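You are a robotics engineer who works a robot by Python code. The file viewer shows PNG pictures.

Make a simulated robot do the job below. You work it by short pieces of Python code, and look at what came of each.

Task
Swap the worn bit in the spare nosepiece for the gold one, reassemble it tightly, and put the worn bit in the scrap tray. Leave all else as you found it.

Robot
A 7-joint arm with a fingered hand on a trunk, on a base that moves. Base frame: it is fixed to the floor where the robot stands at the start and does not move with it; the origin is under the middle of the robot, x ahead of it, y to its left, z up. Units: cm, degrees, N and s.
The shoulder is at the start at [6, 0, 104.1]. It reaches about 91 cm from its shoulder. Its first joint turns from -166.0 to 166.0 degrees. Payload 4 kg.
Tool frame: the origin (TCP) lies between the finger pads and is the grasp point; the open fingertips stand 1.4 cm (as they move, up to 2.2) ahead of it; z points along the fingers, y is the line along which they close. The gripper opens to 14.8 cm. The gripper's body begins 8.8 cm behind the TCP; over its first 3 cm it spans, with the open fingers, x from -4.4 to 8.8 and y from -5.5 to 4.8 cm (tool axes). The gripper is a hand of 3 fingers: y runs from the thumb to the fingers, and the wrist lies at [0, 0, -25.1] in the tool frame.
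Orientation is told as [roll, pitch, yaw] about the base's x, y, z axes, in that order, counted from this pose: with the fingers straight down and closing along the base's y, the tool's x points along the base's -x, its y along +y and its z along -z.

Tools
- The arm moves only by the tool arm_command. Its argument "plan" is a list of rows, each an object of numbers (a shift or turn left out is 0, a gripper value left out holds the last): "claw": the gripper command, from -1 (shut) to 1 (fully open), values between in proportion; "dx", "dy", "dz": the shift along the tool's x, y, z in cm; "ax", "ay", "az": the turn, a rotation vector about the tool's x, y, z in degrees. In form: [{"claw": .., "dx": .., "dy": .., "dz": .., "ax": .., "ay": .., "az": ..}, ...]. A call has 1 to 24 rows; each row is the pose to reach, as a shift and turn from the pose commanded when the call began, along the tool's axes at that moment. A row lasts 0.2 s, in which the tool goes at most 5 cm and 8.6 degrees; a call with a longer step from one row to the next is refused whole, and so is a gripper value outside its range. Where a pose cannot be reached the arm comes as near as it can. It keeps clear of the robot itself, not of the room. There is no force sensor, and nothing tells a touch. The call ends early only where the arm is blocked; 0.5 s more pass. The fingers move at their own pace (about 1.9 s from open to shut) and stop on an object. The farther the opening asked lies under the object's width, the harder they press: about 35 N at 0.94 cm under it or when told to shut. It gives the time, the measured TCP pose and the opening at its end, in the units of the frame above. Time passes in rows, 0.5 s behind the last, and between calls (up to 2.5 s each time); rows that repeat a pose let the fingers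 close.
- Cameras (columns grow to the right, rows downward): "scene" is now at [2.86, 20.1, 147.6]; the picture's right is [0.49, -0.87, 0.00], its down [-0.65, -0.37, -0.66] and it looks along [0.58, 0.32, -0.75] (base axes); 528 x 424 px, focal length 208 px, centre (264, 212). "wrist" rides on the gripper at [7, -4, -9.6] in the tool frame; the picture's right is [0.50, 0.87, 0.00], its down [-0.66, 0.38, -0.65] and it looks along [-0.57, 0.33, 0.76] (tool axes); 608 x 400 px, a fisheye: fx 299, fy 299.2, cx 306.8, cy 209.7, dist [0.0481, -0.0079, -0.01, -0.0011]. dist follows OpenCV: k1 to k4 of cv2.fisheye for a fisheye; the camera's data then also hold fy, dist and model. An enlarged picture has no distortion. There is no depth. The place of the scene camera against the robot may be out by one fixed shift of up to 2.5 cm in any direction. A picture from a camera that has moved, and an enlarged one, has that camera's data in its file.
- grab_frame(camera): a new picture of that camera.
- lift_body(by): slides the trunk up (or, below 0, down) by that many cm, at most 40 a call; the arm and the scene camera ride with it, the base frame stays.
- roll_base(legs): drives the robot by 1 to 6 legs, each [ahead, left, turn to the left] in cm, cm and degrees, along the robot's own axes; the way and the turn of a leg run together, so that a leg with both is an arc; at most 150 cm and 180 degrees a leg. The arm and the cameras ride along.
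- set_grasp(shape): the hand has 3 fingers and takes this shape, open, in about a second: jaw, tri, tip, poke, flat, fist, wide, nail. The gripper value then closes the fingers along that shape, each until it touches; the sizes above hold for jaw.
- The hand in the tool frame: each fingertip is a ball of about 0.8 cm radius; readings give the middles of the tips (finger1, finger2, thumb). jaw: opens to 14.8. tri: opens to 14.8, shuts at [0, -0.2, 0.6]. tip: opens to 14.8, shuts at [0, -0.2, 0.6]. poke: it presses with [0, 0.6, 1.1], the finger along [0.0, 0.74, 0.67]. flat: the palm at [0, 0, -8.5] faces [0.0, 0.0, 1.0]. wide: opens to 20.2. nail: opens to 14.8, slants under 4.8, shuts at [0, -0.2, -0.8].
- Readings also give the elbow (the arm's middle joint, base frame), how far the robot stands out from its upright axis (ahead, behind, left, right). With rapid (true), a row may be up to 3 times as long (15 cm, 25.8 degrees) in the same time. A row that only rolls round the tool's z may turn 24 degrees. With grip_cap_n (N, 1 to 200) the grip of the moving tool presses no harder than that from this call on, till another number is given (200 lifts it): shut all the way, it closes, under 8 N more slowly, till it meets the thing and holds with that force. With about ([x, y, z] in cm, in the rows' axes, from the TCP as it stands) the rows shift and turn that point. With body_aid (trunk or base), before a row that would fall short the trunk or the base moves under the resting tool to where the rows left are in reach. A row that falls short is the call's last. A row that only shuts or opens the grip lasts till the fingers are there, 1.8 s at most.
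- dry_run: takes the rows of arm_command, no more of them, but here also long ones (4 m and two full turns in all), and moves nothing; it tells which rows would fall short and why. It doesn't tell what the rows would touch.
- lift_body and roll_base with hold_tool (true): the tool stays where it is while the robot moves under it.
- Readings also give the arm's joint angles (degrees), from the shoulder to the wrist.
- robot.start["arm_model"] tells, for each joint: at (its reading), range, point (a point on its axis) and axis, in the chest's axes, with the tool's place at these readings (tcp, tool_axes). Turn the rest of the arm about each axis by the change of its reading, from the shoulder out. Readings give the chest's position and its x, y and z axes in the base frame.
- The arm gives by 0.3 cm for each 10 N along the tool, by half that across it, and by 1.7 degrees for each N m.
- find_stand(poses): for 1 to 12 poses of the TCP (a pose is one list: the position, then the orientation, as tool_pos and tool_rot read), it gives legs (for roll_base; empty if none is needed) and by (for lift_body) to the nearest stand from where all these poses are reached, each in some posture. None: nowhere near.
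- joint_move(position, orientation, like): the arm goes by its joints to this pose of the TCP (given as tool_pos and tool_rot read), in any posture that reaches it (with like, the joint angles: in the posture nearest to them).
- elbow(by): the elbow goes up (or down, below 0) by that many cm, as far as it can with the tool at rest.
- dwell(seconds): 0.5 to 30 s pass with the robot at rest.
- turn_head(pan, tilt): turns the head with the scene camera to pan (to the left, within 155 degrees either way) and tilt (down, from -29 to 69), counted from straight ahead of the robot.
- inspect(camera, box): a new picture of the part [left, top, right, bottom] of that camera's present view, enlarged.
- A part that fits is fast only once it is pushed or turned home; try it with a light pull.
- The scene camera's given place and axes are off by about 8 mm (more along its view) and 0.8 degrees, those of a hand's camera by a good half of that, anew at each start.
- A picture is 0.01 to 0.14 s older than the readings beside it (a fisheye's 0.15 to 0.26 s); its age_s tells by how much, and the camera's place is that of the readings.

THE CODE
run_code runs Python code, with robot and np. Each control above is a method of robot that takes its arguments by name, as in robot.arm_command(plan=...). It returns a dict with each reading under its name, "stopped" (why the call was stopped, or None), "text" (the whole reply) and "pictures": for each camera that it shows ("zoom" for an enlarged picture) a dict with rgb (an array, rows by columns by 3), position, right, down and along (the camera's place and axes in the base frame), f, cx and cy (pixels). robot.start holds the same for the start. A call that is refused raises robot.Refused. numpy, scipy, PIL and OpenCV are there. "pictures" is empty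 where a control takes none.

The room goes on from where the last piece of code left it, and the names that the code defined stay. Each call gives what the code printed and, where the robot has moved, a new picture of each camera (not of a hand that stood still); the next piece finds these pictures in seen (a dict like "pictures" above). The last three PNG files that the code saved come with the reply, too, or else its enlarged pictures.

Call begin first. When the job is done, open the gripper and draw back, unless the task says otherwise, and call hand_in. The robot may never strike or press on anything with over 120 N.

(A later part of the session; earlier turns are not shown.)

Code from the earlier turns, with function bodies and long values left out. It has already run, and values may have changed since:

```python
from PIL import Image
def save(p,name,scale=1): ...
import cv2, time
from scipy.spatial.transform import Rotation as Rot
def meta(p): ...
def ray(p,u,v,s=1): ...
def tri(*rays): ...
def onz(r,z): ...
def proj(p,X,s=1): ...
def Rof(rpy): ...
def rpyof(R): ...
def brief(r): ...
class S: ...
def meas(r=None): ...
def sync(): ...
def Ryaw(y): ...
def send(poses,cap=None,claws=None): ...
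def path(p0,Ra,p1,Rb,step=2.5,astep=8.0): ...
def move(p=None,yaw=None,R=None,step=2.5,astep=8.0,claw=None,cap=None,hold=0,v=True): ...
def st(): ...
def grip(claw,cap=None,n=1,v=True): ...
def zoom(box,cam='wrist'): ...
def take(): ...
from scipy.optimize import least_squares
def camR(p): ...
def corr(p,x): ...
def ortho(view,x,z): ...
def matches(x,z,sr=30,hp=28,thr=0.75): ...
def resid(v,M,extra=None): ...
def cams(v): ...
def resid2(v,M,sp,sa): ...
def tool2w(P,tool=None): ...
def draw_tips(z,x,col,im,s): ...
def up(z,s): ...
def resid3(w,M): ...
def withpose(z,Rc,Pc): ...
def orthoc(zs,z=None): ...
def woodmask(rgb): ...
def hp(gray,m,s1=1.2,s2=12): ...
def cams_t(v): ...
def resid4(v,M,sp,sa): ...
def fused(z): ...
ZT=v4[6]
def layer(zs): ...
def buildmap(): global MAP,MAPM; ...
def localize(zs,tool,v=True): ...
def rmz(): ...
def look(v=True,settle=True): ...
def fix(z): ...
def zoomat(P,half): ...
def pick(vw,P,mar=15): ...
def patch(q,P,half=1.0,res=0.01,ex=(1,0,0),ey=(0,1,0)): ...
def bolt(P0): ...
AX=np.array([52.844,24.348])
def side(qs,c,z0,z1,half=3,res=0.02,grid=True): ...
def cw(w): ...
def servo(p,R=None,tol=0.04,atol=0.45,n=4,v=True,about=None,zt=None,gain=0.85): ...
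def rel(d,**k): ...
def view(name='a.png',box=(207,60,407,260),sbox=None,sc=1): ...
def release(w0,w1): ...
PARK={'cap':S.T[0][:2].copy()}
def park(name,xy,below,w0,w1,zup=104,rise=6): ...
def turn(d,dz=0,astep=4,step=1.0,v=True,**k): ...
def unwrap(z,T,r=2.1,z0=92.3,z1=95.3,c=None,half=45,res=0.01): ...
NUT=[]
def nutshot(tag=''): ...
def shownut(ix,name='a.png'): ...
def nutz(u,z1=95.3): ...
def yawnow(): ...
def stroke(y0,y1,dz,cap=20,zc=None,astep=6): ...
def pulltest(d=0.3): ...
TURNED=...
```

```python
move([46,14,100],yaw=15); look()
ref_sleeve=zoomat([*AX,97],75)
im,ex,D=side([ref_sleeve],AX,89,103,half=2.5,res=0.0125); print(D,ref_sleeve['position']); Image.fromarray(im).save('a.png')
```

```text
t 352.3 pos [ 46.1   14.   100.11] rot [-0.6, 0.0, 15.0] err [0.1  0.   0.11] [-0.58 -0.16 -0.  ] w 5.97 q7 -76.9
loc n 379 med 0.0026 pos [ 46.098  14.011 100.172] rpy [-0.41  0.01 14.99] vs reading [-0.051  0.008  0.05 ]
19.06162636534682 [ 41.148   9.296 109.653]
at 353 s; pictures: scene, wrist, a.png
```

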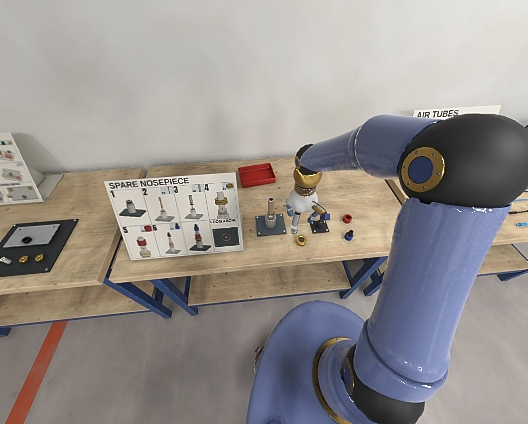

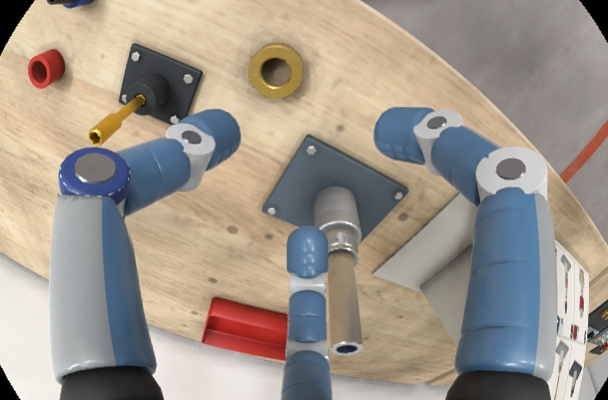

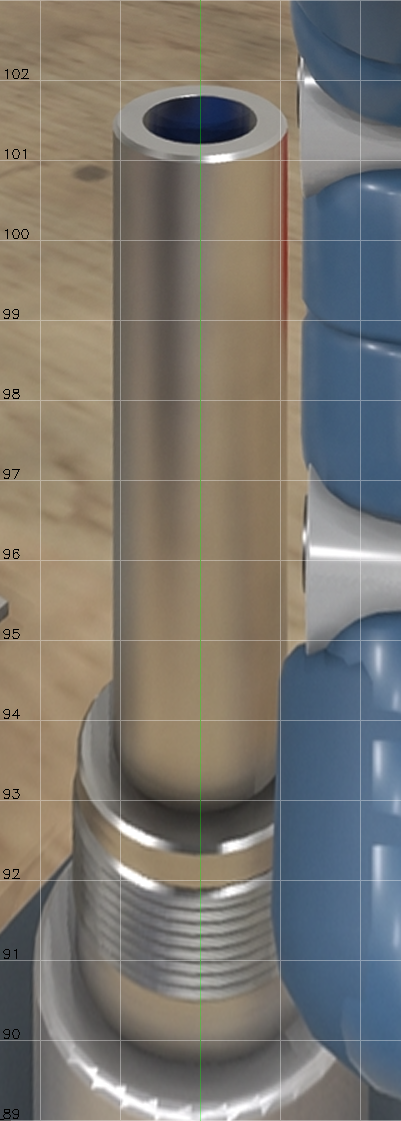

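```python
grip(cw(4.6),n=1,v=False)
move([46,14,106],v=False); move([*AX,106],yaw=15,v=False); servo([*AX,106],tol=0.15,zt=0.5)
rel([0,0,98.5-S.T[0][2]],step=1.0,v=False); servo([*AX,98.5],Ryaw(15),tol=0.04)
grip(cw(2.9),n=1,v=False); grip(-1,cap=12,n=3); look(); T_sleeve=S.T
rel([0,0,1.0],step=0.2,v=False); look(); view()
```

```text
servo 0 err [-0.169  0.049  0.212] [0. 0. 0.]
  servo 1 err [-0.052  0.071  0.002] [0. 0. 0.]
  servo 0 err [ 0.051  0.151 -0.219] [0.4  0.08 0.  ]
  servo 1 err [-0.027 -0.035 -0.036] [ 0.4   0.09 -0.  ]
  servo 2 err [ 0.042  0.07  -0.014] [0.39 0.1  0.  ]
  servo 3 err [ 0.033 -0.056  0.049] [ 0.4   0.09 -0.01]
  servo 4 err [ 0.022 -0.066 -0.026] [ 0.39  0.09 -0.01]
t 366.4 pos [52.84 24.45 98.4 ] rot [-0.5, 0.0, 15.1] err [ 0.056 -0.051 -0.095] [-0.48 -0.13  0.1 ] w 1.74 q7 -68.0
  tips [[1.34, 0.82, 0.54], [-1.39, 0.8, 0.46], [0.05, -1.59, 0.58]]
loc n 134 med 0.0022 pos [52.821 24.387 98.5  ] rpy [-0.46  0.04 14.99] vs reading [-0.073 -0.179  0.16 ]
loc n 133 med 0.0023 pos [52.905 24.353 99.463] rpy [-0.4   0.02 15.  ] vs reading [-0.095 -0.189  0.055]
at 369 s; pictures: scene, wrist, a.png
```

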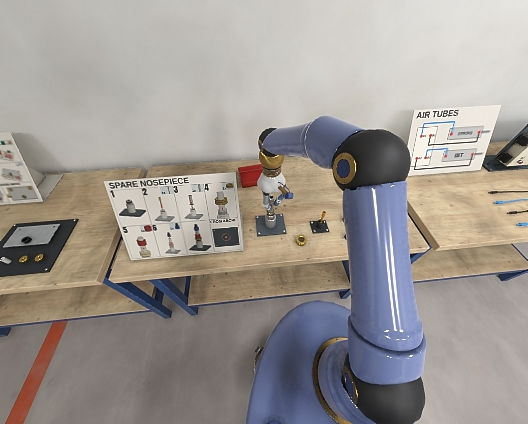

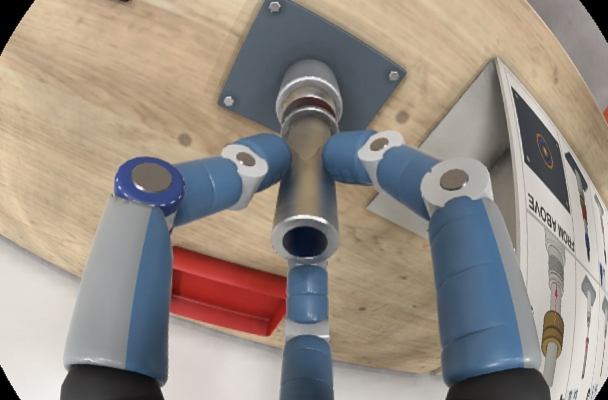

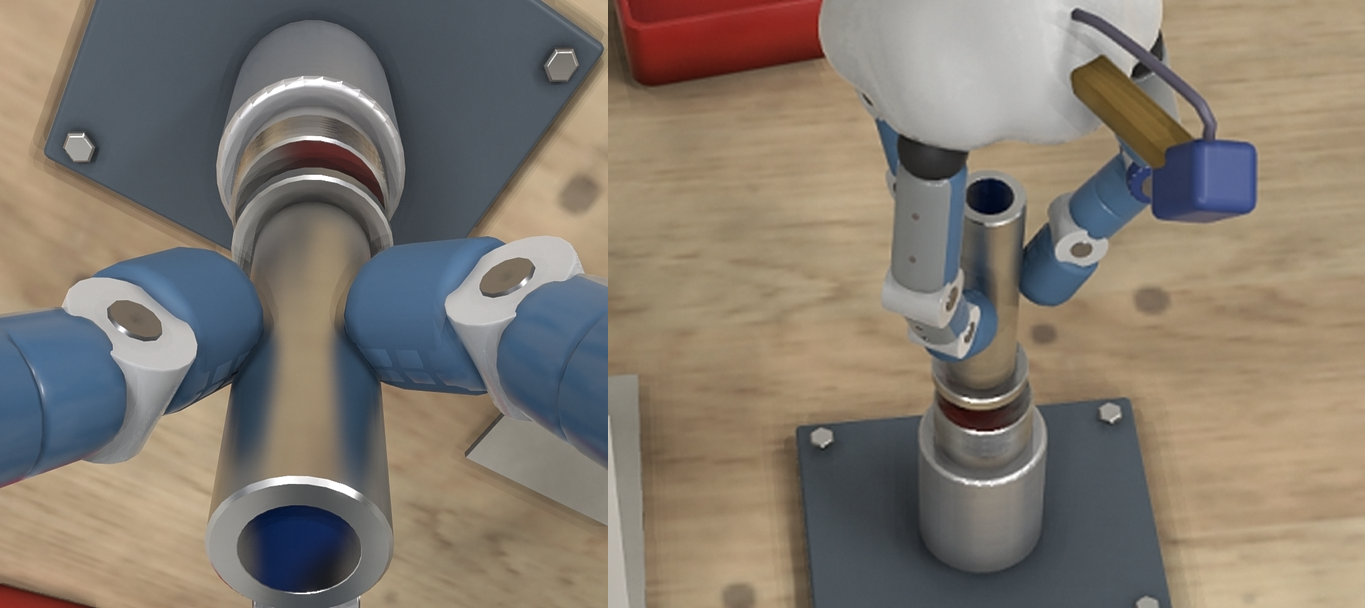

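```python
for i in range(3):
    e=AX-S.T[0][:2]; rel([0.5*e[0],0.5*e[1],3.0],step=0.5,v=False); look()
view()
```

```text
loc n 153 med 0.0023 pos [ 52.838  24.426 102.475] rpy [-0.39  0.02 15.01] vs reading [ 0.012 -0.146  0.003]
loc n 181 med 0.0021 pos [ 52.892  24.379 105.378] rpy [-0.41  0.02 15.  ] vs reading [ 0.018 -0.167  0.105]
loc n 220 med 0.0019 pos [ 52.87   24.367 108.401] rpy [-0.41  0.02 15.  ] vs reading [ 0.065 -0.138  0.13 ]
at 376 s; pictures: scene, wrist, a.png
```

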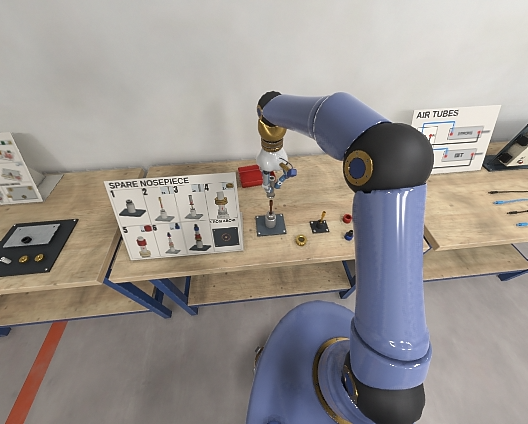

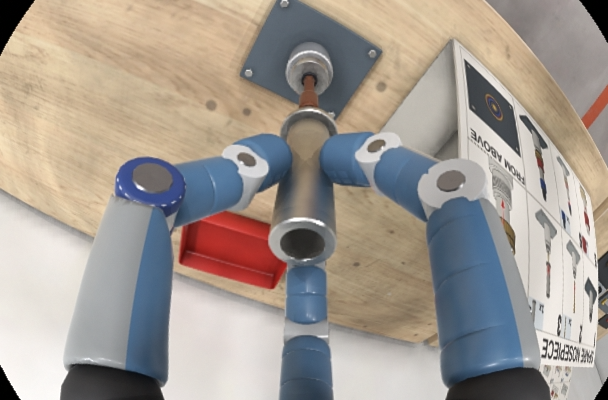

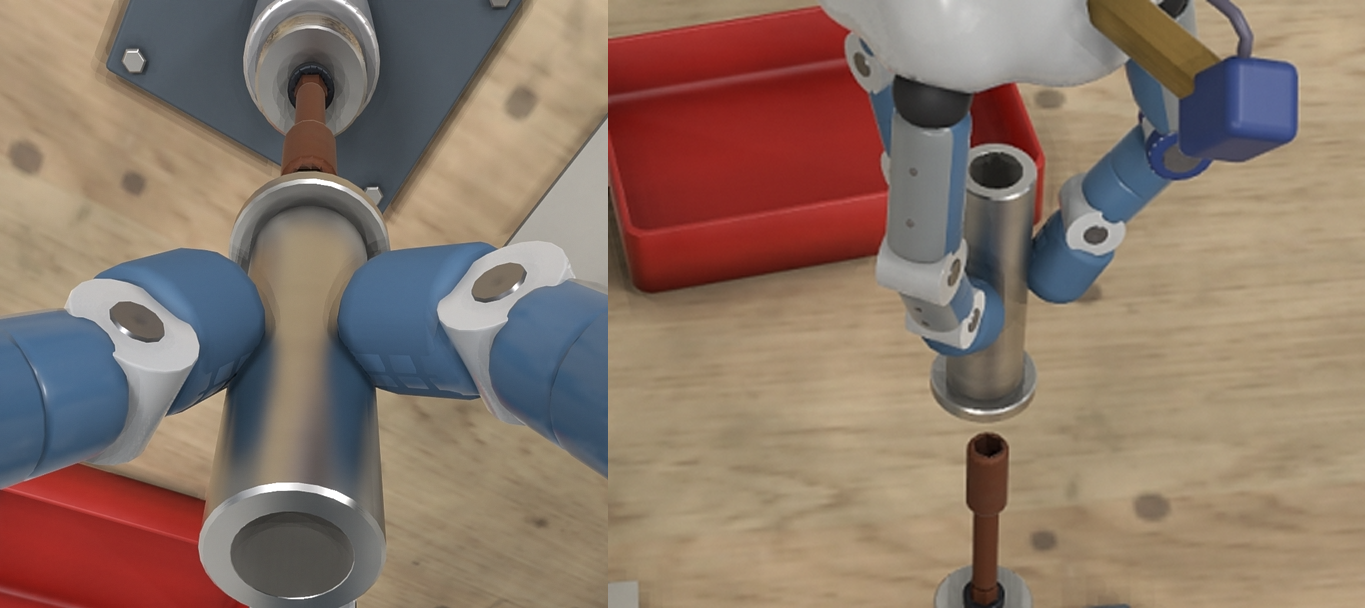

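```python
from scipy.ndimage import map_coordinates
def modelpts(q,P,u,feats):
    u=u/np.linalg.norm(u); c=q['position']-P; e1=c-u*(c@u); D=np.linalg.norm(e1); e1/=D; e2=np.cross(u,e1)
    A=[];Tn=[]
    for f in feats:
        if f[0]=='c':
            _,h,r_,a0,a1=f; n=max(6,int(abs(a1-a0)/5)); t=np.radians(np.linspace(a0,a1,n))[:,None]
            A.append(P+h*u+r_*(np.cos(t)*e1+np.sin(t)*e2)); Tn.append(-np.sin(t)*e1+np.cos(t)*e2)
        else:
            _,h0,h1,r_=f; hs=np.linspace(h0,h1,max(4,int(abs(h1-h0)/0.08)))[:,None]; t=np.arccos(min(1,r_/D))
            for sg in (1,-1):
                A.append(P+hs*u+r_*(np.cos(t)*e1+sg*np.sin(t)*e2)); Tn.append(np.tile(u,(len(hs),1)))
    return np.vstack(A),np.vstack(Tn)
def fitpart(qs,P0,u0,feats,fixtilt=False,fixz=False,srs=(14,8,4,3),draw='a.png',nofinger=True,v=True,zprior=0.3):
    if isinstance(qs,dict): qs=[qs]
    if not isinstance(feats[0],list): feats=[feats]*len(qs)
    x=np.zeros(5); P0=np.array(P0,float); u0=np.array(u0,float)
    ea=np.cross([0,1,0],u0); ea/=np.linalg.norm(ea); eb=np.cross(u0,ea)
    def pose(x):
        u=u0+np.radians(x[3])*ea+np.radians(x[4])*eb; return P0+x[:3],u/np.linalg.norm(u)
    ims=[cv2.GaussianBlur(q['rgb'].astype(np.float32),(0,0),0.8) for q in qs]
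    for sr in srs:
        obs=[]
        for q,im,ft in zip(qs,ims,feats):
            W,Tn=modelpts(q,*pose(x),ft); uv=proj(q,W); t=proj(q,W+0.01*Tn)-uv; t/=np.linalg.norm(t,axis=1)[:,None]; nn=np.stack([-t[:,1],t[:,0]],1)
            s=np.arange(-sr-1,sr+1.01,0.25); pts=uv[:,None]+s[None,:,None]*nn[:,None]
            pr=np.stack([map_coordinates(im[...,c],[pts[...,1],pts[...,0]],order=1,mode='nearest') for c in range(3)],-1)
            gr=np.linalg.norm(pr[:,8:]-pr[:,:-8],axis=2); ss=s[4:-4]; k=(gr*np.exp(-0.5*(ss/(1.2*sr))**2)).argmax(1)
            h,w=im.shape[:2]; ok=(gr[np.arange(len(k)),k]>8)&(uv[:,0]>3)&(uv[:,0]<w-4)&(uv[:,1]>3)&(uv[:,1]<h-4)
            if nofinger:
                fing=(pr[...,2]>pr[...,0]*1.5)&(pr[...,1]>pr[...,2]*0.58)&(pr[...,2]>45); ok&=fing.mean(1)<0.2
            obs.append((uv+ss[k][:,None]*nn,nn,ok))
        def f(x):
            out=[]
            for q,ft,(o,nn,ok) in zip(qs,feats,obs):
                W,_=modelpts(q,*pose(x),ft); e=np.sum((proj(q,W)-o)*nn,1)[ok]/0.7; out.append(np.sign(e)*np.sqrt(2*np.log1p(e*e/2)))
            return np.concatenate(out+[x[:2]/1.0,[x[2]/(1e-4 if fixz else zprior)],x[3:]/(1e-3 if fixtilt else 5)])
        so=least_squares(f,x); x=so.x
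    P,u=pose(x)
    if draw:
        out=[]
        for q,ft,(o,nn,ok) in zip(qs,feats,obs):
            im=np.ascontiguousarray(q['rgb'].astype(np.uint8)); W,_=modelpts(q,P,u,ft)
            for a,k in zip(proj(q,W),ok): cv2.circle(im,(int(round(a[0])),int(round(a[1]))),1,(0,255,0) if k else (255,0,255),-1)
            out.append(im)
        Image.fromarray(np.hstack(out)).save(draw)
    sd=np.sqrt(np.diag(np.linalg.inv(so.jac.T@so.jac)))
    if v: print('fit P',P,'tilt xy deg',np.degrees(u[:2]).round(2),'med',np.median(np.abs(so.fun[:-5])).round(2),'n',len(so.fun)-5,'sd',sd)
    return P,u
def intool(P,u,T=None):
    p,R=T or S.T; return R.T@(P-p),R.T@u
def inworld(Pt,ut,T=None):
    p,R=T or S.T; return p+R@Pt,R@ut
F_SLEEVE=[('c',8.19,0.71,0,355),('c',8.19,1.03,110,250),('s',6.0,8.0,1.09),('s',0.9,2.0,1.09),('c',0.05,1.55,-70,70)]
z=fix(zoom((217,90,397,270))); rmz()
Pt,ut=intool(np.array([*AX,93.33]),np.array([0,0,1.]),T_sleeve)
P,u=fitpart(z,*inworld(Pt,ut),F_SLEEVE); print(intool(P,u),Pt,ut)
```

```text
fit P [ 52.988  24.543 103.266] tilt xy deg [-0.01 -1.51] med 0.38 n 179 sd [0.004 0.003 0.005 0.031 0.029]
(array([-0.162,  0.177,  5.135]), array([ 0.007, -0.033, -0.999])) [-0.015 -0.002  5.17 ] [ 0.001 -0.008 -1.   ]
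at 376 s; pictures: a.png
```

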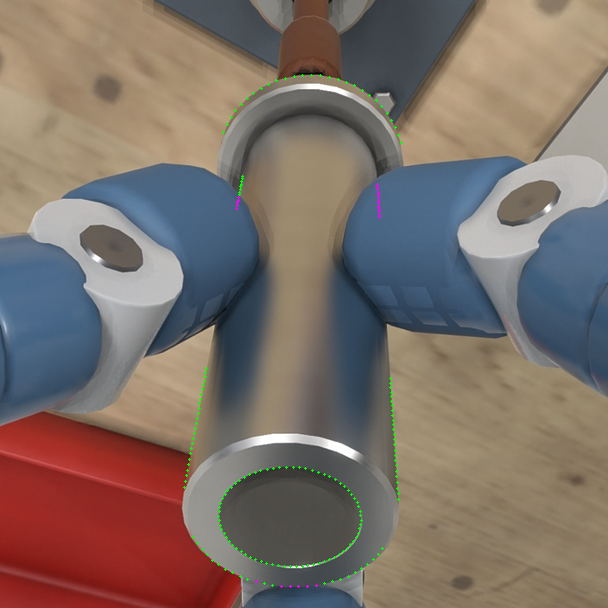

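```python
HELD=intool(P,u)
def measure_held(feats,box=(217,90,397,270),lookfirst=True,v=True,**k):
    global HELD
    if lookfirst: look(v=False)
    z=fix(zoom(box)); rmz(); P,u=fitpart(z,*inworld(*HELD),feats,v=v,**k); HELD=intool(P,u); return P,u
def align(target,P,u,gain=1.0,tilt=True,atol=0.3,step=0.5,yaw=0):
    """move so that the held part's point P goes to target and its axis stands upright"""
    a=np.cross(u,[0,0,1.]) if tilt else np.zeros(3)
    if np.degrees(np.linalg.norm(a))<atol: a=np.zeros(3)
    Rr=(Rot.from_euler('z',yaw,degrees=True)*Rot.from_rotvec(a)).as_matrix(); tp=S.T[0]
    newp=P+Rr@(tp-P)+gain*(np.array(target)-P)
    move(S.p+(newp-tp),R=Rr@S.R,step=step,astep=3,v=False)
rel([0,0,1],v=False); move([58,16,109],v=False); move([62,13,104],v=False); move([62,13,93],v=False)
P,u=measure_held(F_SLEEVE); align([62,13,ZT+0.8],P,u); P,u=measure_held(F_SLEEVE); align([62,13,ZT+0.25],P,u); P,u=measure_held(F_SLEEVE)
```

```text
fit P [62.334 13.18  88.039] tilt xy deg [-1.23 -1.91] med 0.4 n 178 sd [0.004 0.004 0.005 0.032 0.031]
fit P [61.988 13.132 85.757] tilt xy deg [-0.42 -1.43] med 0.78 n 176 sd [0.004 0.005 0.006 0.033 0.039]
fit P [62.035 12.91  85.35 ] tilt xy deg [0.   0.78] med 0.78 n 168 sd [0.004 0.005 0.007 0.037 0.041]
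at 383 s; pictures: scene, wrist, a.png
```

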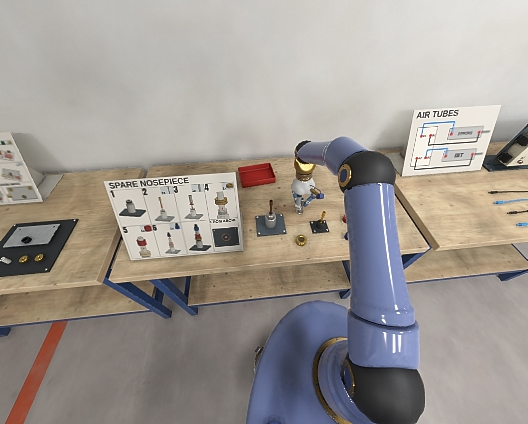

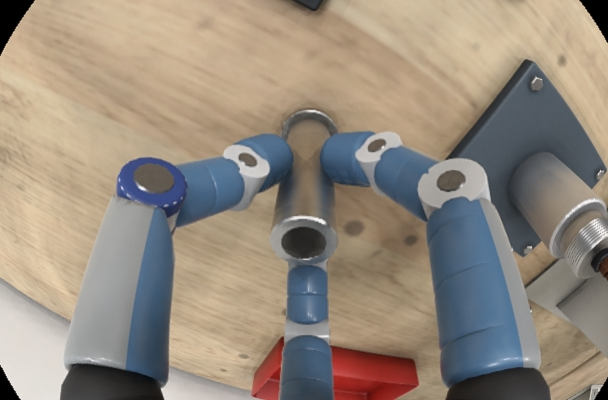

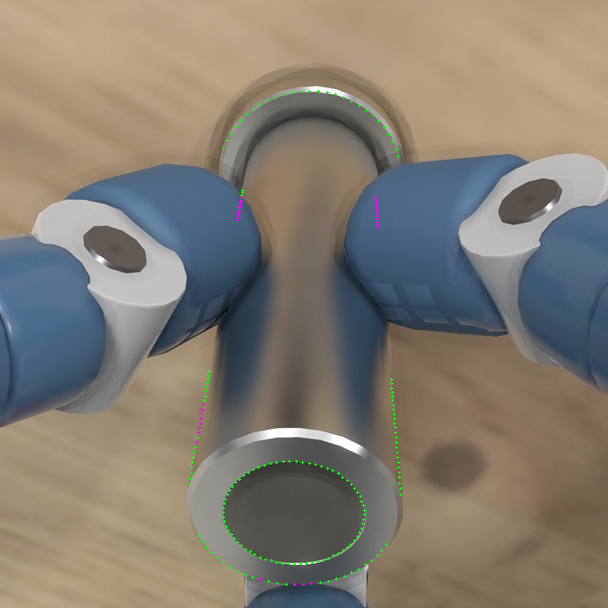

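```python
F_SLEEVE=[('c',8.19,0.71,0,355),('c',8.19,1.02,-70,70),('c',8.19,1.03,110,250),('s',6.3,8.0,1.09),('c',0.43,1.47,-75,75)]
P,u=measure_held(F_SLEEVE,lookfirst=False,draw='b.png')
align([P[0],P[1],ZT-0.03],P,u,step=0.1,atol=0.8); P,u=measure_held(F_SLEEVE)
```

```text
fit P [61.832 12.768 85.423] tilt xy deg [1.07 1.47] med 0.37 n 186 sd [0.004 0.004 0.005 0.029 0.029]
fit P [61.831 12.842 85.191] tilt xy deg [-0.12 -0.03] med 0.38 n 181 sd [0.004 0.004 0.005 0.029 0.031]
at 385 s; pictures: scene, wrist, b.png, a.png
```

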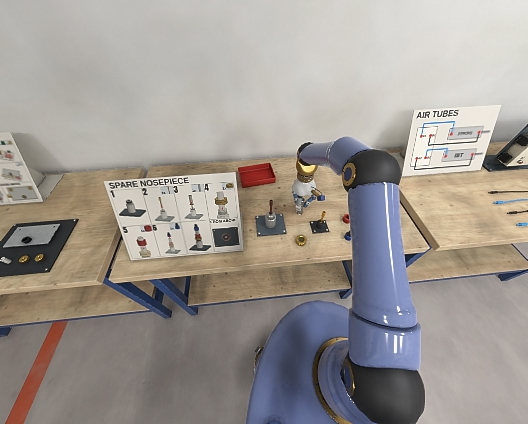

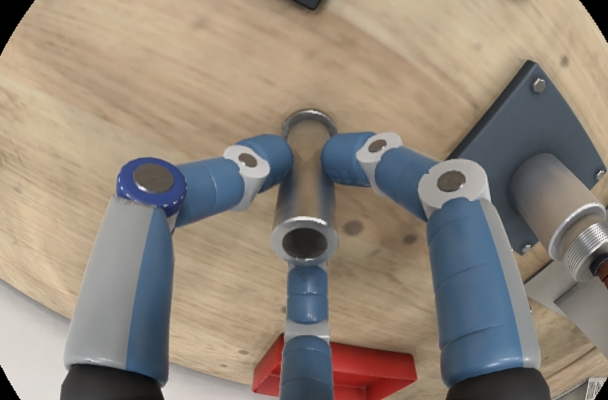

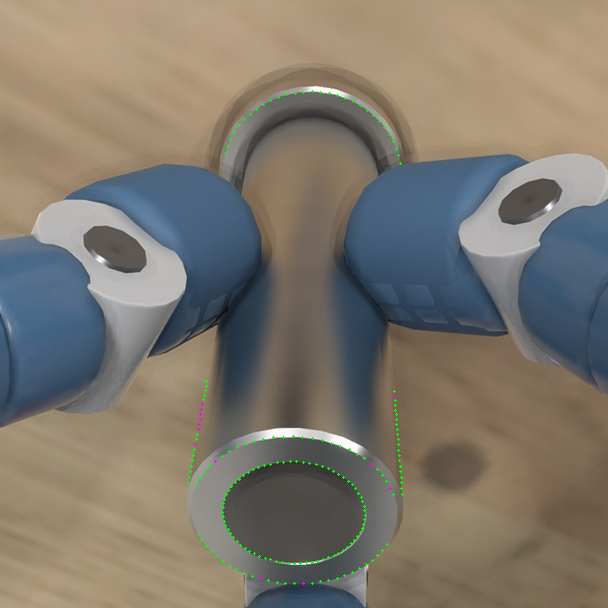

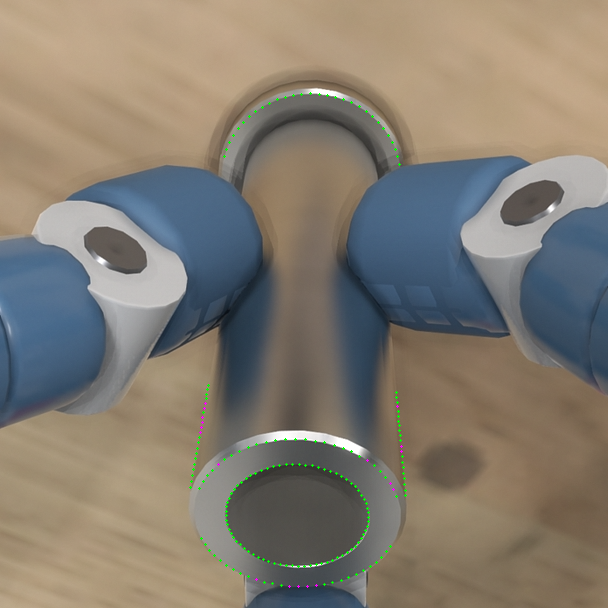

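```python
rel([0,0,-0.05],v=False); release(1.8,4.6); P,u=measure_held(F_SLEEVE); PARK['sleeve']=P[:2].copy(); print(PARK)
T_slrel=S.T
rel([0,0,8],step=1.0,v=False); move([55,13,104],yaw=15,v=False); move([46,15,101],yaw=15); look()
ref_worn=zoomat([*AX,97],70)
im,ex,D=side([ref_worn],AX,91,102,half=2,res=0.01); print(D,ref_worn['position']); Image.fromarray(im).save('b.png')
```

```text
t 388.4 pos [61.7  12.79 90.07] rot [-1.9, 1.3, 15.0] err [-0.031 -0.068 -0.067] [-0.31  0.18  0.04] w 4.53 q7 -81.9
fit P [61.77  12.806 85.383] tilt xy deg [-1.23 -0.97] med 1.04 n 158 sd [0.004 0.005 0.006 0.034 0.038]
{'cap': array([51.923, -6.962]), 'collar': array([60.427, -6.967]), 'nut': array([47.107, 11.476]), 'sleeve': array([61.77 , 12.806])}
t 393.3 pos [ 46.21  14.97 101.02] rot [-0.3, 0.1, 14.8] err [ 0.21 -0.03  0.02] [-0.32  0.02 -0.2 ] w 4.53 q7 -75.8
loc n 331 med 0.0027 pos [ 46.153  14.972 101.055] rpy [-0.3   0.09 14.89] vs reading [-0.007 -0.066  0.069]
18.277384235315328 [ 41.211  10.251 110.538]
at 394 s; pictures: scene, wrist, a.png, b.png
```

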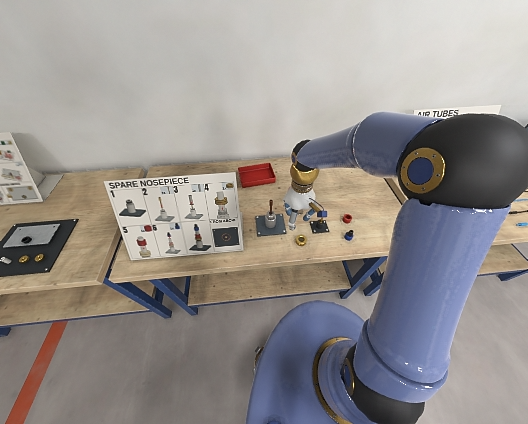

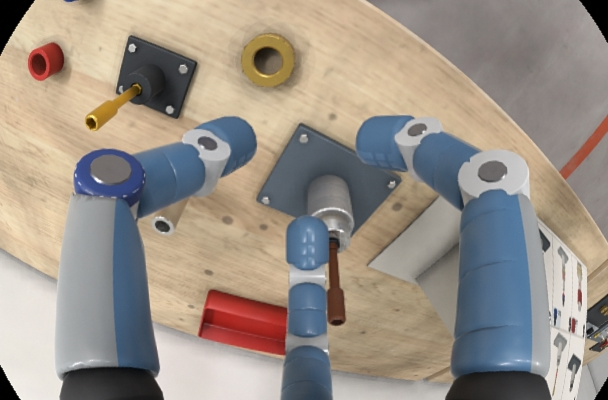

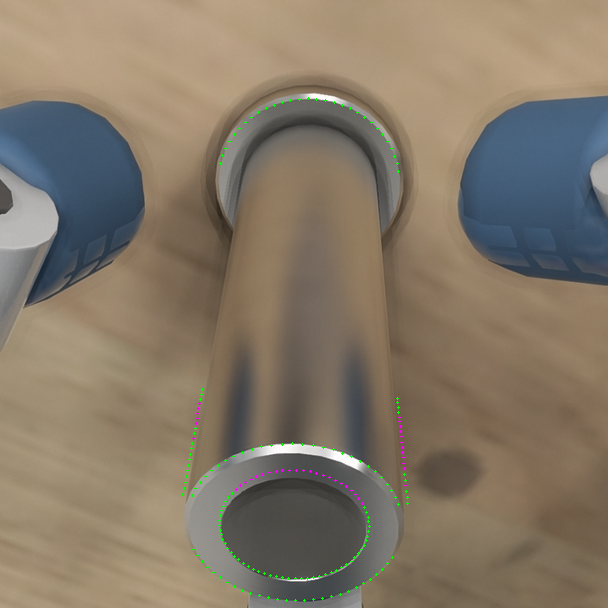

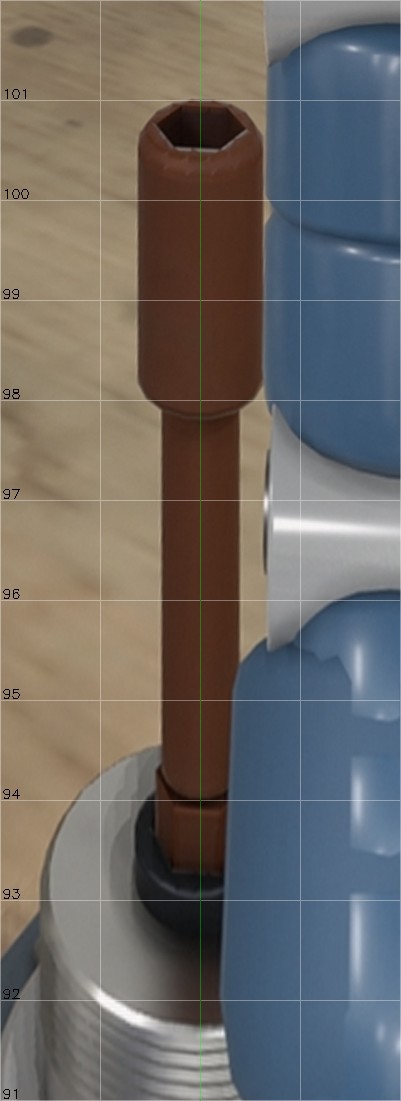

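```python
grip(cw(3.6),n=1,v=False)
move([46,15,105],v=False); move([*AX,105],yaw=15,v=False); servo([*AX,105],tol=0.15,zt=0.5)
zt=zoomat([*AX,100.7],25); zh=zoomat([*AX,94],25)
def topview(z,c,h,half=1.0,res=0.004):
    im=patch(z,[c[0],c[1],h],half,res)[::-1].copy()  # x right, y up
    n=im.shape[0]//2; cv2.drawMarker(im,(n,n),(0,255,0),0,10,1); return im
Image.fromarray(np.hstack([topview(zt,AX,100.73),topview(zh,AX,94.3)])).save('a.png')
```

```text
servo 0 err [-0.007  0.134  0.029] [0. 0. 0.]
at 398 s; pictures: scene, wrist, a.png
```

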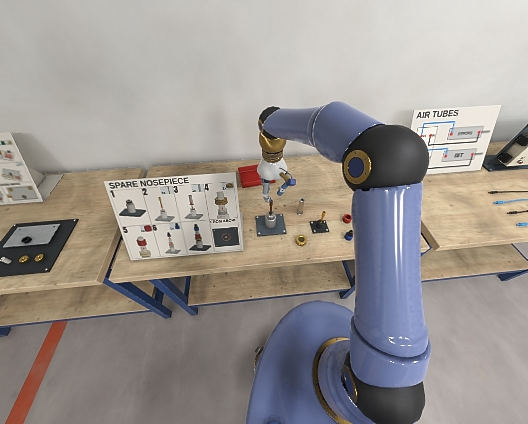

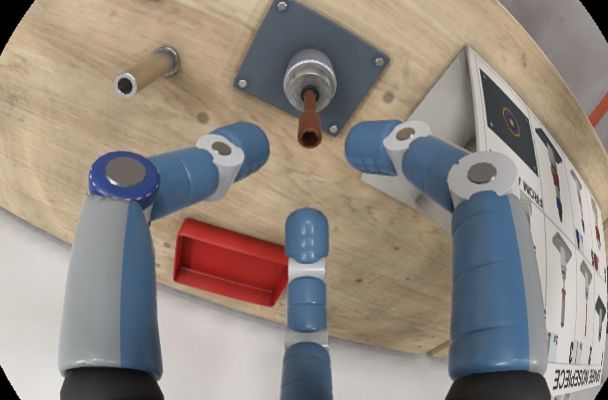

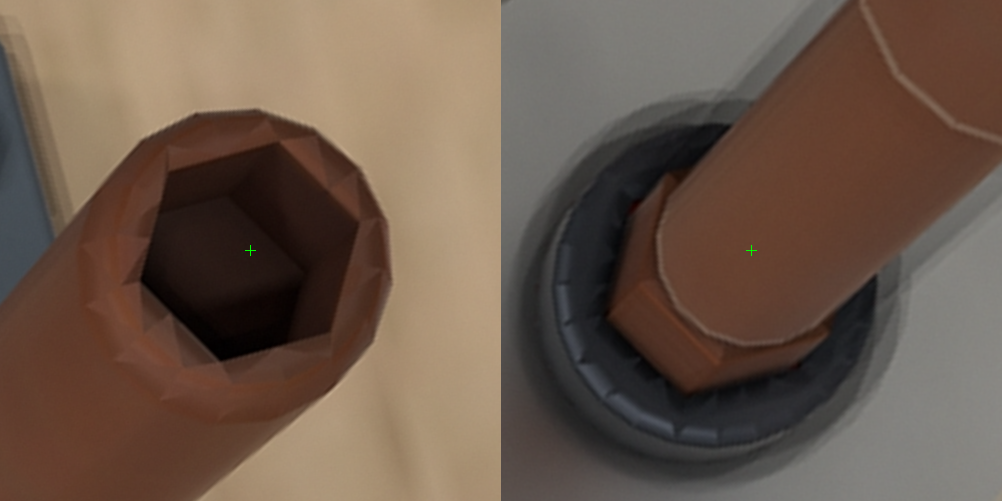

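```python
rel([0,0,99.9-S.T[0][2]],step=1.0,v=False); servo([*AX,99.9],Ryaw(15),tol=0.04)
grip(cw(2.0),n=1,v=False); grip(-1,cap=15,n=3); look(); T_worn=S.T
for i in range(2):
    rel([0,0,0.3],step=0.1,v=False); look()
view()
```

```text
servo 0 err [-0.017  0.084 -0.016] [ 0.31 -0.02  0.1 ]
  servo 1 err [-0.028  0.068  0.006] [ 0.3  -0.01  0.11]
  servo 2 err [-0.017 -0.047  0.034] [ 0.31 -0.01  0.11]
  servo 3 err [-0.019 -0.044  0.032] [ 0.3  -0.01  0.11]
  servo 4 err [-0.045  0.041 -0.04 ] [ 0.3  -0.01  0.11]
t 405.4 pos [52.98 24.47 99.84] rot [-0.4, 0.2, 14.8] err [ 0.204  0.07  -0.136] [-0.44  0.09 -0.2 ] w 0.93 q7 -67.6
  tips [[1.06, 0.61, 0.5], [-1.09, 0.55, 0.46], [-0.02, -0.83, 0.5]]
loc n 128 med 0.0048 pos [52.892 24.305 99.924] rpy [-0.28  0.08 14.9 ] vs reading [-0.052 -0.116  0.079]
loc n 125 med 0.0048 pos [ 52.882  24.329 100.167] rpy [-0.28  0.08 14.9 ] vs reading [ 0.074 -0.052  0.104]
loc n 129 med 0.0047 pos [ 52.879  24.354 100.548] rpy [-0.27  0.09 14.9 ] vs reading [-0.01  -0.153  0.103]
at 409 s; pictures: scene, wrist, a.png
```

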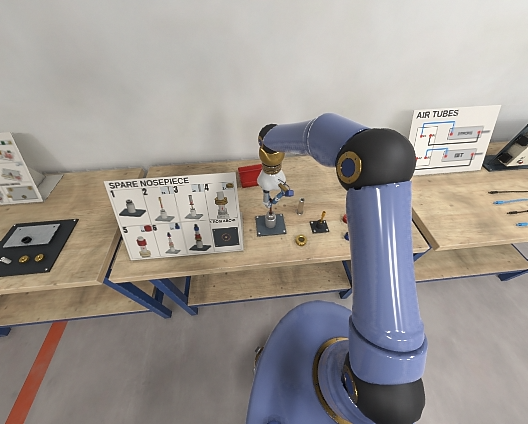

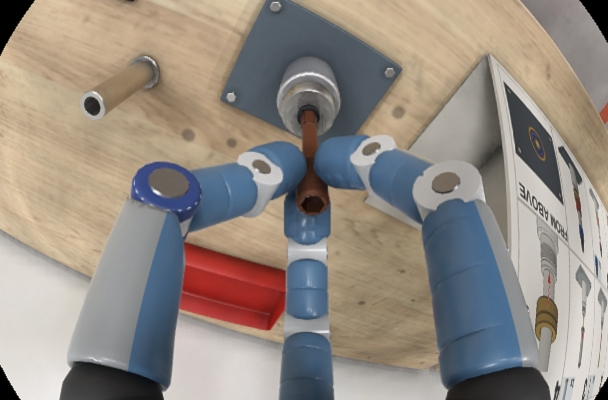

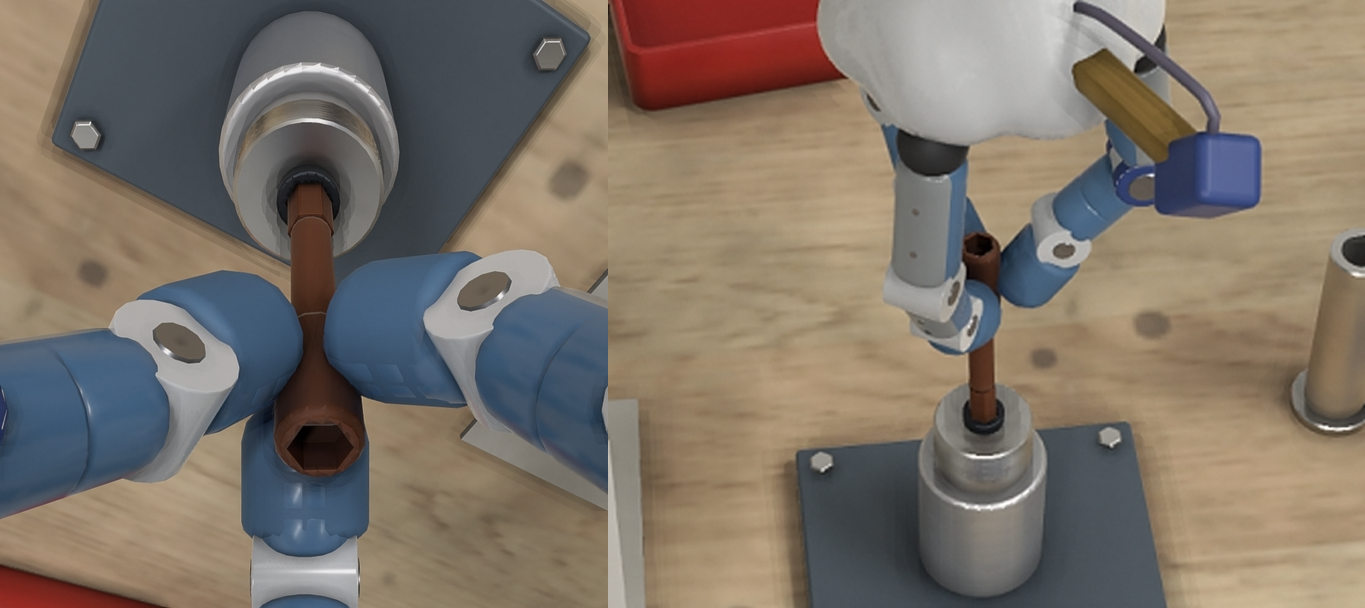

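```python
def modelpts(q,P,u,feats,spin=0):
    u=u/np.linalg.norm(u); c=q['position']-P; e1=c-u*(c@u); D=np.linalg.norm(e1); e1/=D; e2=np.cross(u,e1)
    ex=np.array([1.,0,0]); ex=ex-u*(ex@u); ex/=np.linalg.norm(ex); ey=np.cross(u,ex)
    A=[];Tn=[]
    for f in feats:
        if f[0]=='c':
            _,h,r_,a0,a1=f; n=max(6,int(abs(a1-a0)/5)); t=np.radians(np.linspace(a0,a1,n))[:,None]
            A.append(P+h*u+r_*(np.cos(t)*e1+np.sin(t)*e2)); Tn.append(-np.sin(t)*e1+np.cos(t)*e2)
        elif f[0]=='s':
            _,h0,h1,r_=f; hs=np.linspace(h0,h1,max(4,int(abs(h1-h0)/0.08)))[:,None]; t=np.arccos(min(1,r_/D))
            for sg in (1,-1):
                A.append(P+hs*u+r_*(np.cos(t)*e1+sg*np.sin(t)*e2)); Tn.append(np.tile(u,(len(hs),1)))
        else:
            t=np.radians(spin+60*np.arange(6))[:,None]; V=f[-1]*(np.cos(t)*ex+np.sin(t)*ey)
            if f[0] in('h','hb'):
                ks=range(6) if f[0]=='h' else np.argsort(-((V+np.roll(V,-1,0))@e1))[:2]
                for k in sorted(ks):
                    a,b=V[k],V[(k+1)%6]; s=np.linspace(0.15,0.85,8)[:,None]
                    A.append(P+f[1]*u+a+(b-a)*s); Tn.append(np.tile(b-a,(8,1)))
            elif f[0]=='hs':
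                hs=np.linspace(f[1],f[2],max(4,int(abs(f[2]-f[1])/0.08)))[:,None]; l=(V@e2)/(D-V@e1)
                for k in (l.argmax(),l.argmin()):
                    A.append(P+hs*u+V[k]); Tn.append(np.tile(u,(len(hs),1)))
    return np.vstack(A),np.vstack(Tn)
def fit1(qs,ims,feats,P0,u0,spin0,x,fixtilt,fixz,srs,nofinger,zprior):
    ea=np.cross([0,1,0],u0); ea/=np.linalg.norm(ea); eb=np.cross(u0,ea)
    def pose(x):
        u=u0+np.radians(x[3])*ea+np.radians(x[4])*eb; return P0+x[:3],u/np.linalg.norm(u)
    for sr in srs:
        obs=[]
        for q,im,ft in zip(qs,ims,feats):
            W,Tn=modelpts(q,*pose(x),ft,spin0+x[5]); uv=proj(q,W); t=proj(q,W+0.01*Tn)-uv; t/=np.linalg.norm(t,axis=1)[:,None]; nn=np.stack([-t[:,1],t[:,0]],1)
            s=np.arange(-sr-1,sr+1.01,0.25); pts=uv[:,None]+s[None,:,None]*nn[:,None]
            pr=np.stack([map_coordinates(im[...,c],[pts[...,1],pts[...,0]],order=1,mode='nearest') for c in range(3)],-1)
            gr=np.linalg.norm(pr[:,8:]-pr[:,:-8],axis=2); ss=s[4:-4]; k=(gr*np.exp(-0.5*(ss/(1.2*sr))**2)).argmax(1)
            h,w=im.shape[:2]; ok=(gr[np.arange(len(k)),k]>8)&(uv[:,0]>3)&(uv[:,0]<w-4)&(uv[:,1]>3)&(uv[:,1]<h-4)
            if nofinger:
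                fing=(pr[...,2]>pr[...,0]*1.5)&(pr[...,1]>pr[...,2]*0.58)&(pr[...,2]>45); ok&=fing.mean(1)<nofinger
            obs.append((uv+ss[k][:,None]*nn,nn,ok))
        def f(x):
            out=[]
            for q,ft,(o,nn,ok) in zip(qs,feats,obs):
                W,_=modelpts(q,*pose(x),ft,spin0+x[5]); e=np.sum((proj(q,W)-o)*nn,1)[ok]/0.7; out.append(np.sign(e)*np.sqrt(2*np.log1p(e*e/2)))
            return np.concatenate(out+[x[:2]/1.0,[x[2]/(1e-4 if fixz else zprior)],x[3:5]/(1e-3 if fixtilt else 5),[x[5]/20]])
        so=least_squares(f,x,max_nfev=25); x=so.x
    return np.sum(np.exp(-so.fun[:-6]**2/2)),x,pose(x),obs,so
def fitpart(qs,P0,u0,feats,spin=0,fixtilt=False,fixz=False,srs=(14,8,4,3),draw='a.png',nofinger=0.2,v=True,zprior=0.3,starts=9,spread=0.1):
    if isinstance(qs,dict): qs=[qs]
    if not isinstance(feats[0],list): feats=[feats]*len(qs)
    P0=np.array(P0,float); u0=np.array(u0,float); rg=np.random.default_rng(1)
    ims=[cv2.GaussianBlur(q['rgb'].astype(np.float32),(0,0),0.8) for q in qs]
    res=[]
    for i in range(starts):
        x=np.zeros(6) if i==0 else rg.normal(size=6)*np.array([spread,spread,0 if fixz else spread,0 if fixtilt else spread*8,0 if fixtilt else spread*8,2])
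        res.append(fit1(qs,ims,feats,P0,u0,spin,x,fixtilt,fixz,srs,nofinger,zprior))
    sc,x,(P,u),obs,so=max(res,key=lambda t:t[0]); S.spin=spin+x[5]
    if draw:
        out=[]
        for q,ft,(o,nn,ok) in zip(qs,feats,obs):
            im=np.ascontiguousarray(q['rgb'].astype(np.uint8)); W,_=modelpts(q,P,u,ft,S.spin)
            for a,k in zip(proj(q,W),ok): cv2.circle(im,(int(round(a[0])),int(round(a[1]))),1,(0,255,0) if k else (255,0,255),-1)
            out.append(im)
        Image.fromarray(np.hstack(out)).save(draw)
    if v: print('fit P',P,'tilt',np.degrees(u[:2]).round(2),'spin %.1f score %.0f/%d'%(S.spin,sc,len(so.fun)-6))
    return P,u
BB=(247,95,367,225)
F_BIT_IN=[('h',0,0.455),('s',-0.2,-0.6,0.62),('s',-3.9,-6.2,0.39),('c',-2.5,0.6,-25,25)]
HELD=intool(np.array([*AX,100.73]),np.array([0,0,1.]),T_worn)
P,u=measure_held(F_BIT_IN,box=BB,lookfirst=False,spin=15.6,nofinger=2)
print('at socket top',P-u*(P[2]-93.65)/u[2])
```

```text
fit P [ 52.814  24.6   101.535] tilt [0.15 2.01] spin 15.0 score 106/119
at socket top [52.793 24.324 93.65 ]
at 409 s; pictures: a.png
```

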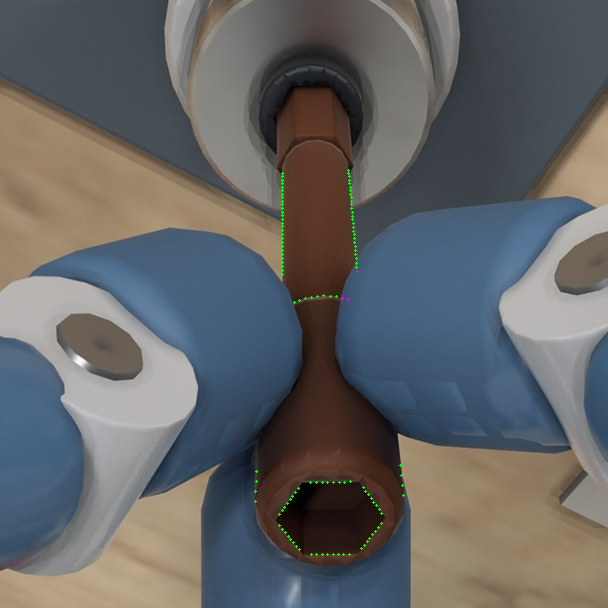

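```python
rel([0,-0.15,0.5],step=0.15,v=False); P,u=measure_held(F_BIT_IN,box=BB,spin=15.6,nofinger=2,draw=None)
rel([0,0,1.0],step=0.2,v=False); P,u=measure_held(F_BIT_IN,box=BB,spin=15.6,nofinger=2,draw='b.png')
rel([0,0,2.0],step=0.3,v=False); P,u=measure_held(F_BIT_IN,box=BB,spin=15.6,nofinger=2,draw=None); print(S.T[0])
view(sbox=[252,192,292,224])
```

```text
fit P [ 52.756  24.399 102.022] tilt [-0.23  0.82] spin 15.3 score 105/118
fit P [ 52.791  24.436 102.994] tilt [-0.18  1.15] spin 15.8 score 108/119
fit P [ 52.766  24.431 105.009] tilt [-0.07  0.99] spin 15.1 score 107/119
[ 52.852  24.175 104.031]
at 415 s; pictures: scene, wrist, b.png, a.png
```

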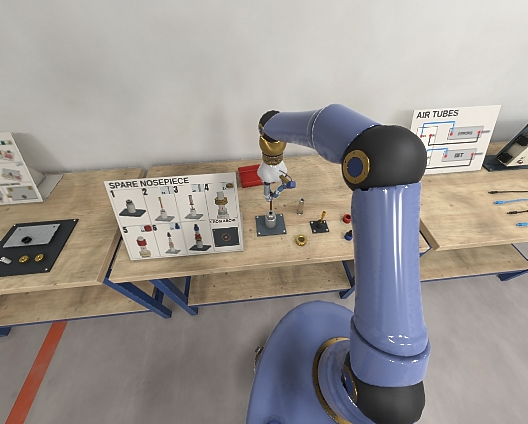

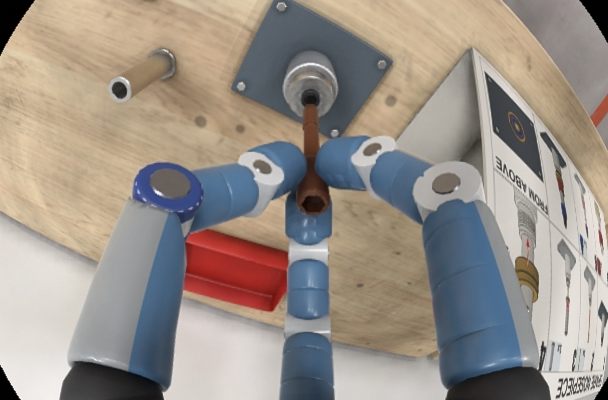

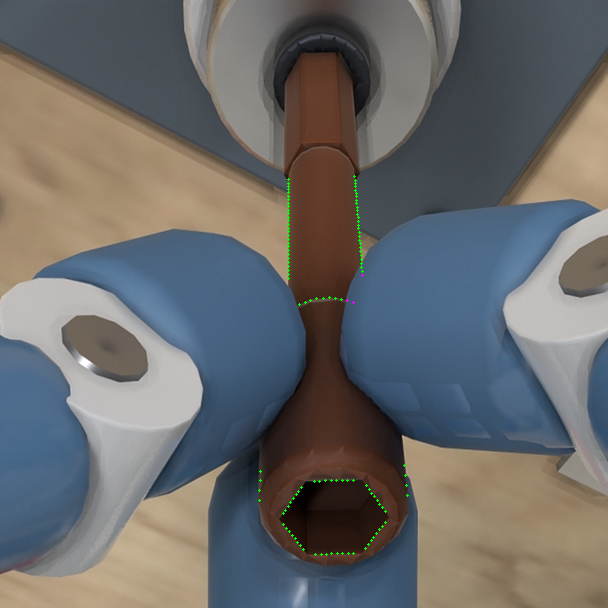

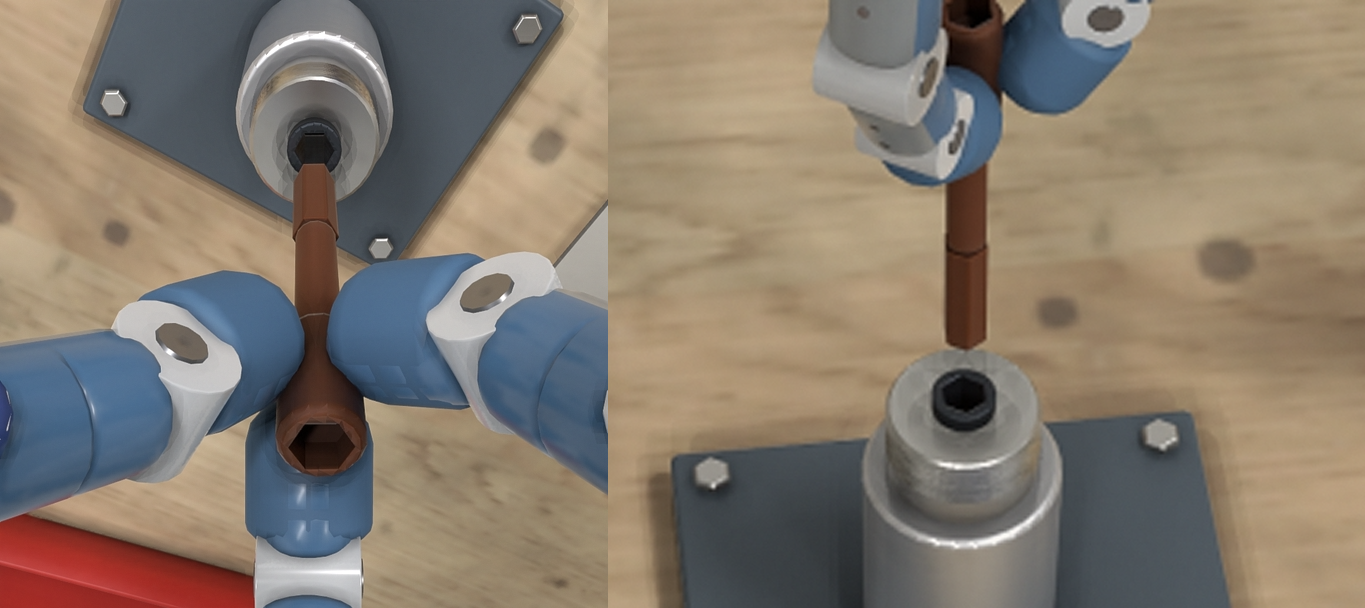

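```python
zb=fix(zoom((267,85,347,165)))
im,ex,D=side([zb],P[:2]-u[:2]*8,93,100,half=1.2,res=0.0116); print(D,zb['position'])
zs_=zoomat([*PARK['sleeve'],89.5],50)
Ps_,us_=fitpart(zs_,[61.83,12.84,ZT],[0,0,1.],[('c',8.19,0.71,0,355),('c',8.19,1.03,110,250),('s',1.5,8.0,1.09),('c',0.43,1.47,-75,75)],fixtilt=True,draw='b.png')
so_=topview(zb,AX,93.65); Image.fromarray(np.hstack([im[:501],so_])).save('a.png')
# calibrate bit model on the seated worn bit
Pw,uw=fitpart([zt,zh,ref_worn],[*AX,100.73],[0,0,1.],[[('h',0,0.455)],[('s',-5.0,-6.2,0.39)],[('h',0,0.455),('s',-0.2,-2.3,0.62),('s',-2.9,-5.0,0.39)]],spin=15.6,nofinger=0.3,draw='c.png',starts=3,spread=0.02)
```

```text
6.861222500839624 [ 47.908  19.458 113.514]
fit P [61.811 12.838 85.144] tilt [0. 0.] spin 0.0 score 218/256
fit P [ 52.831  24.333 100.757] tilt [0.27 0.31] spin 15.4 score 207/230
at 415 s; pictures: b.png, a.png, c.png
```

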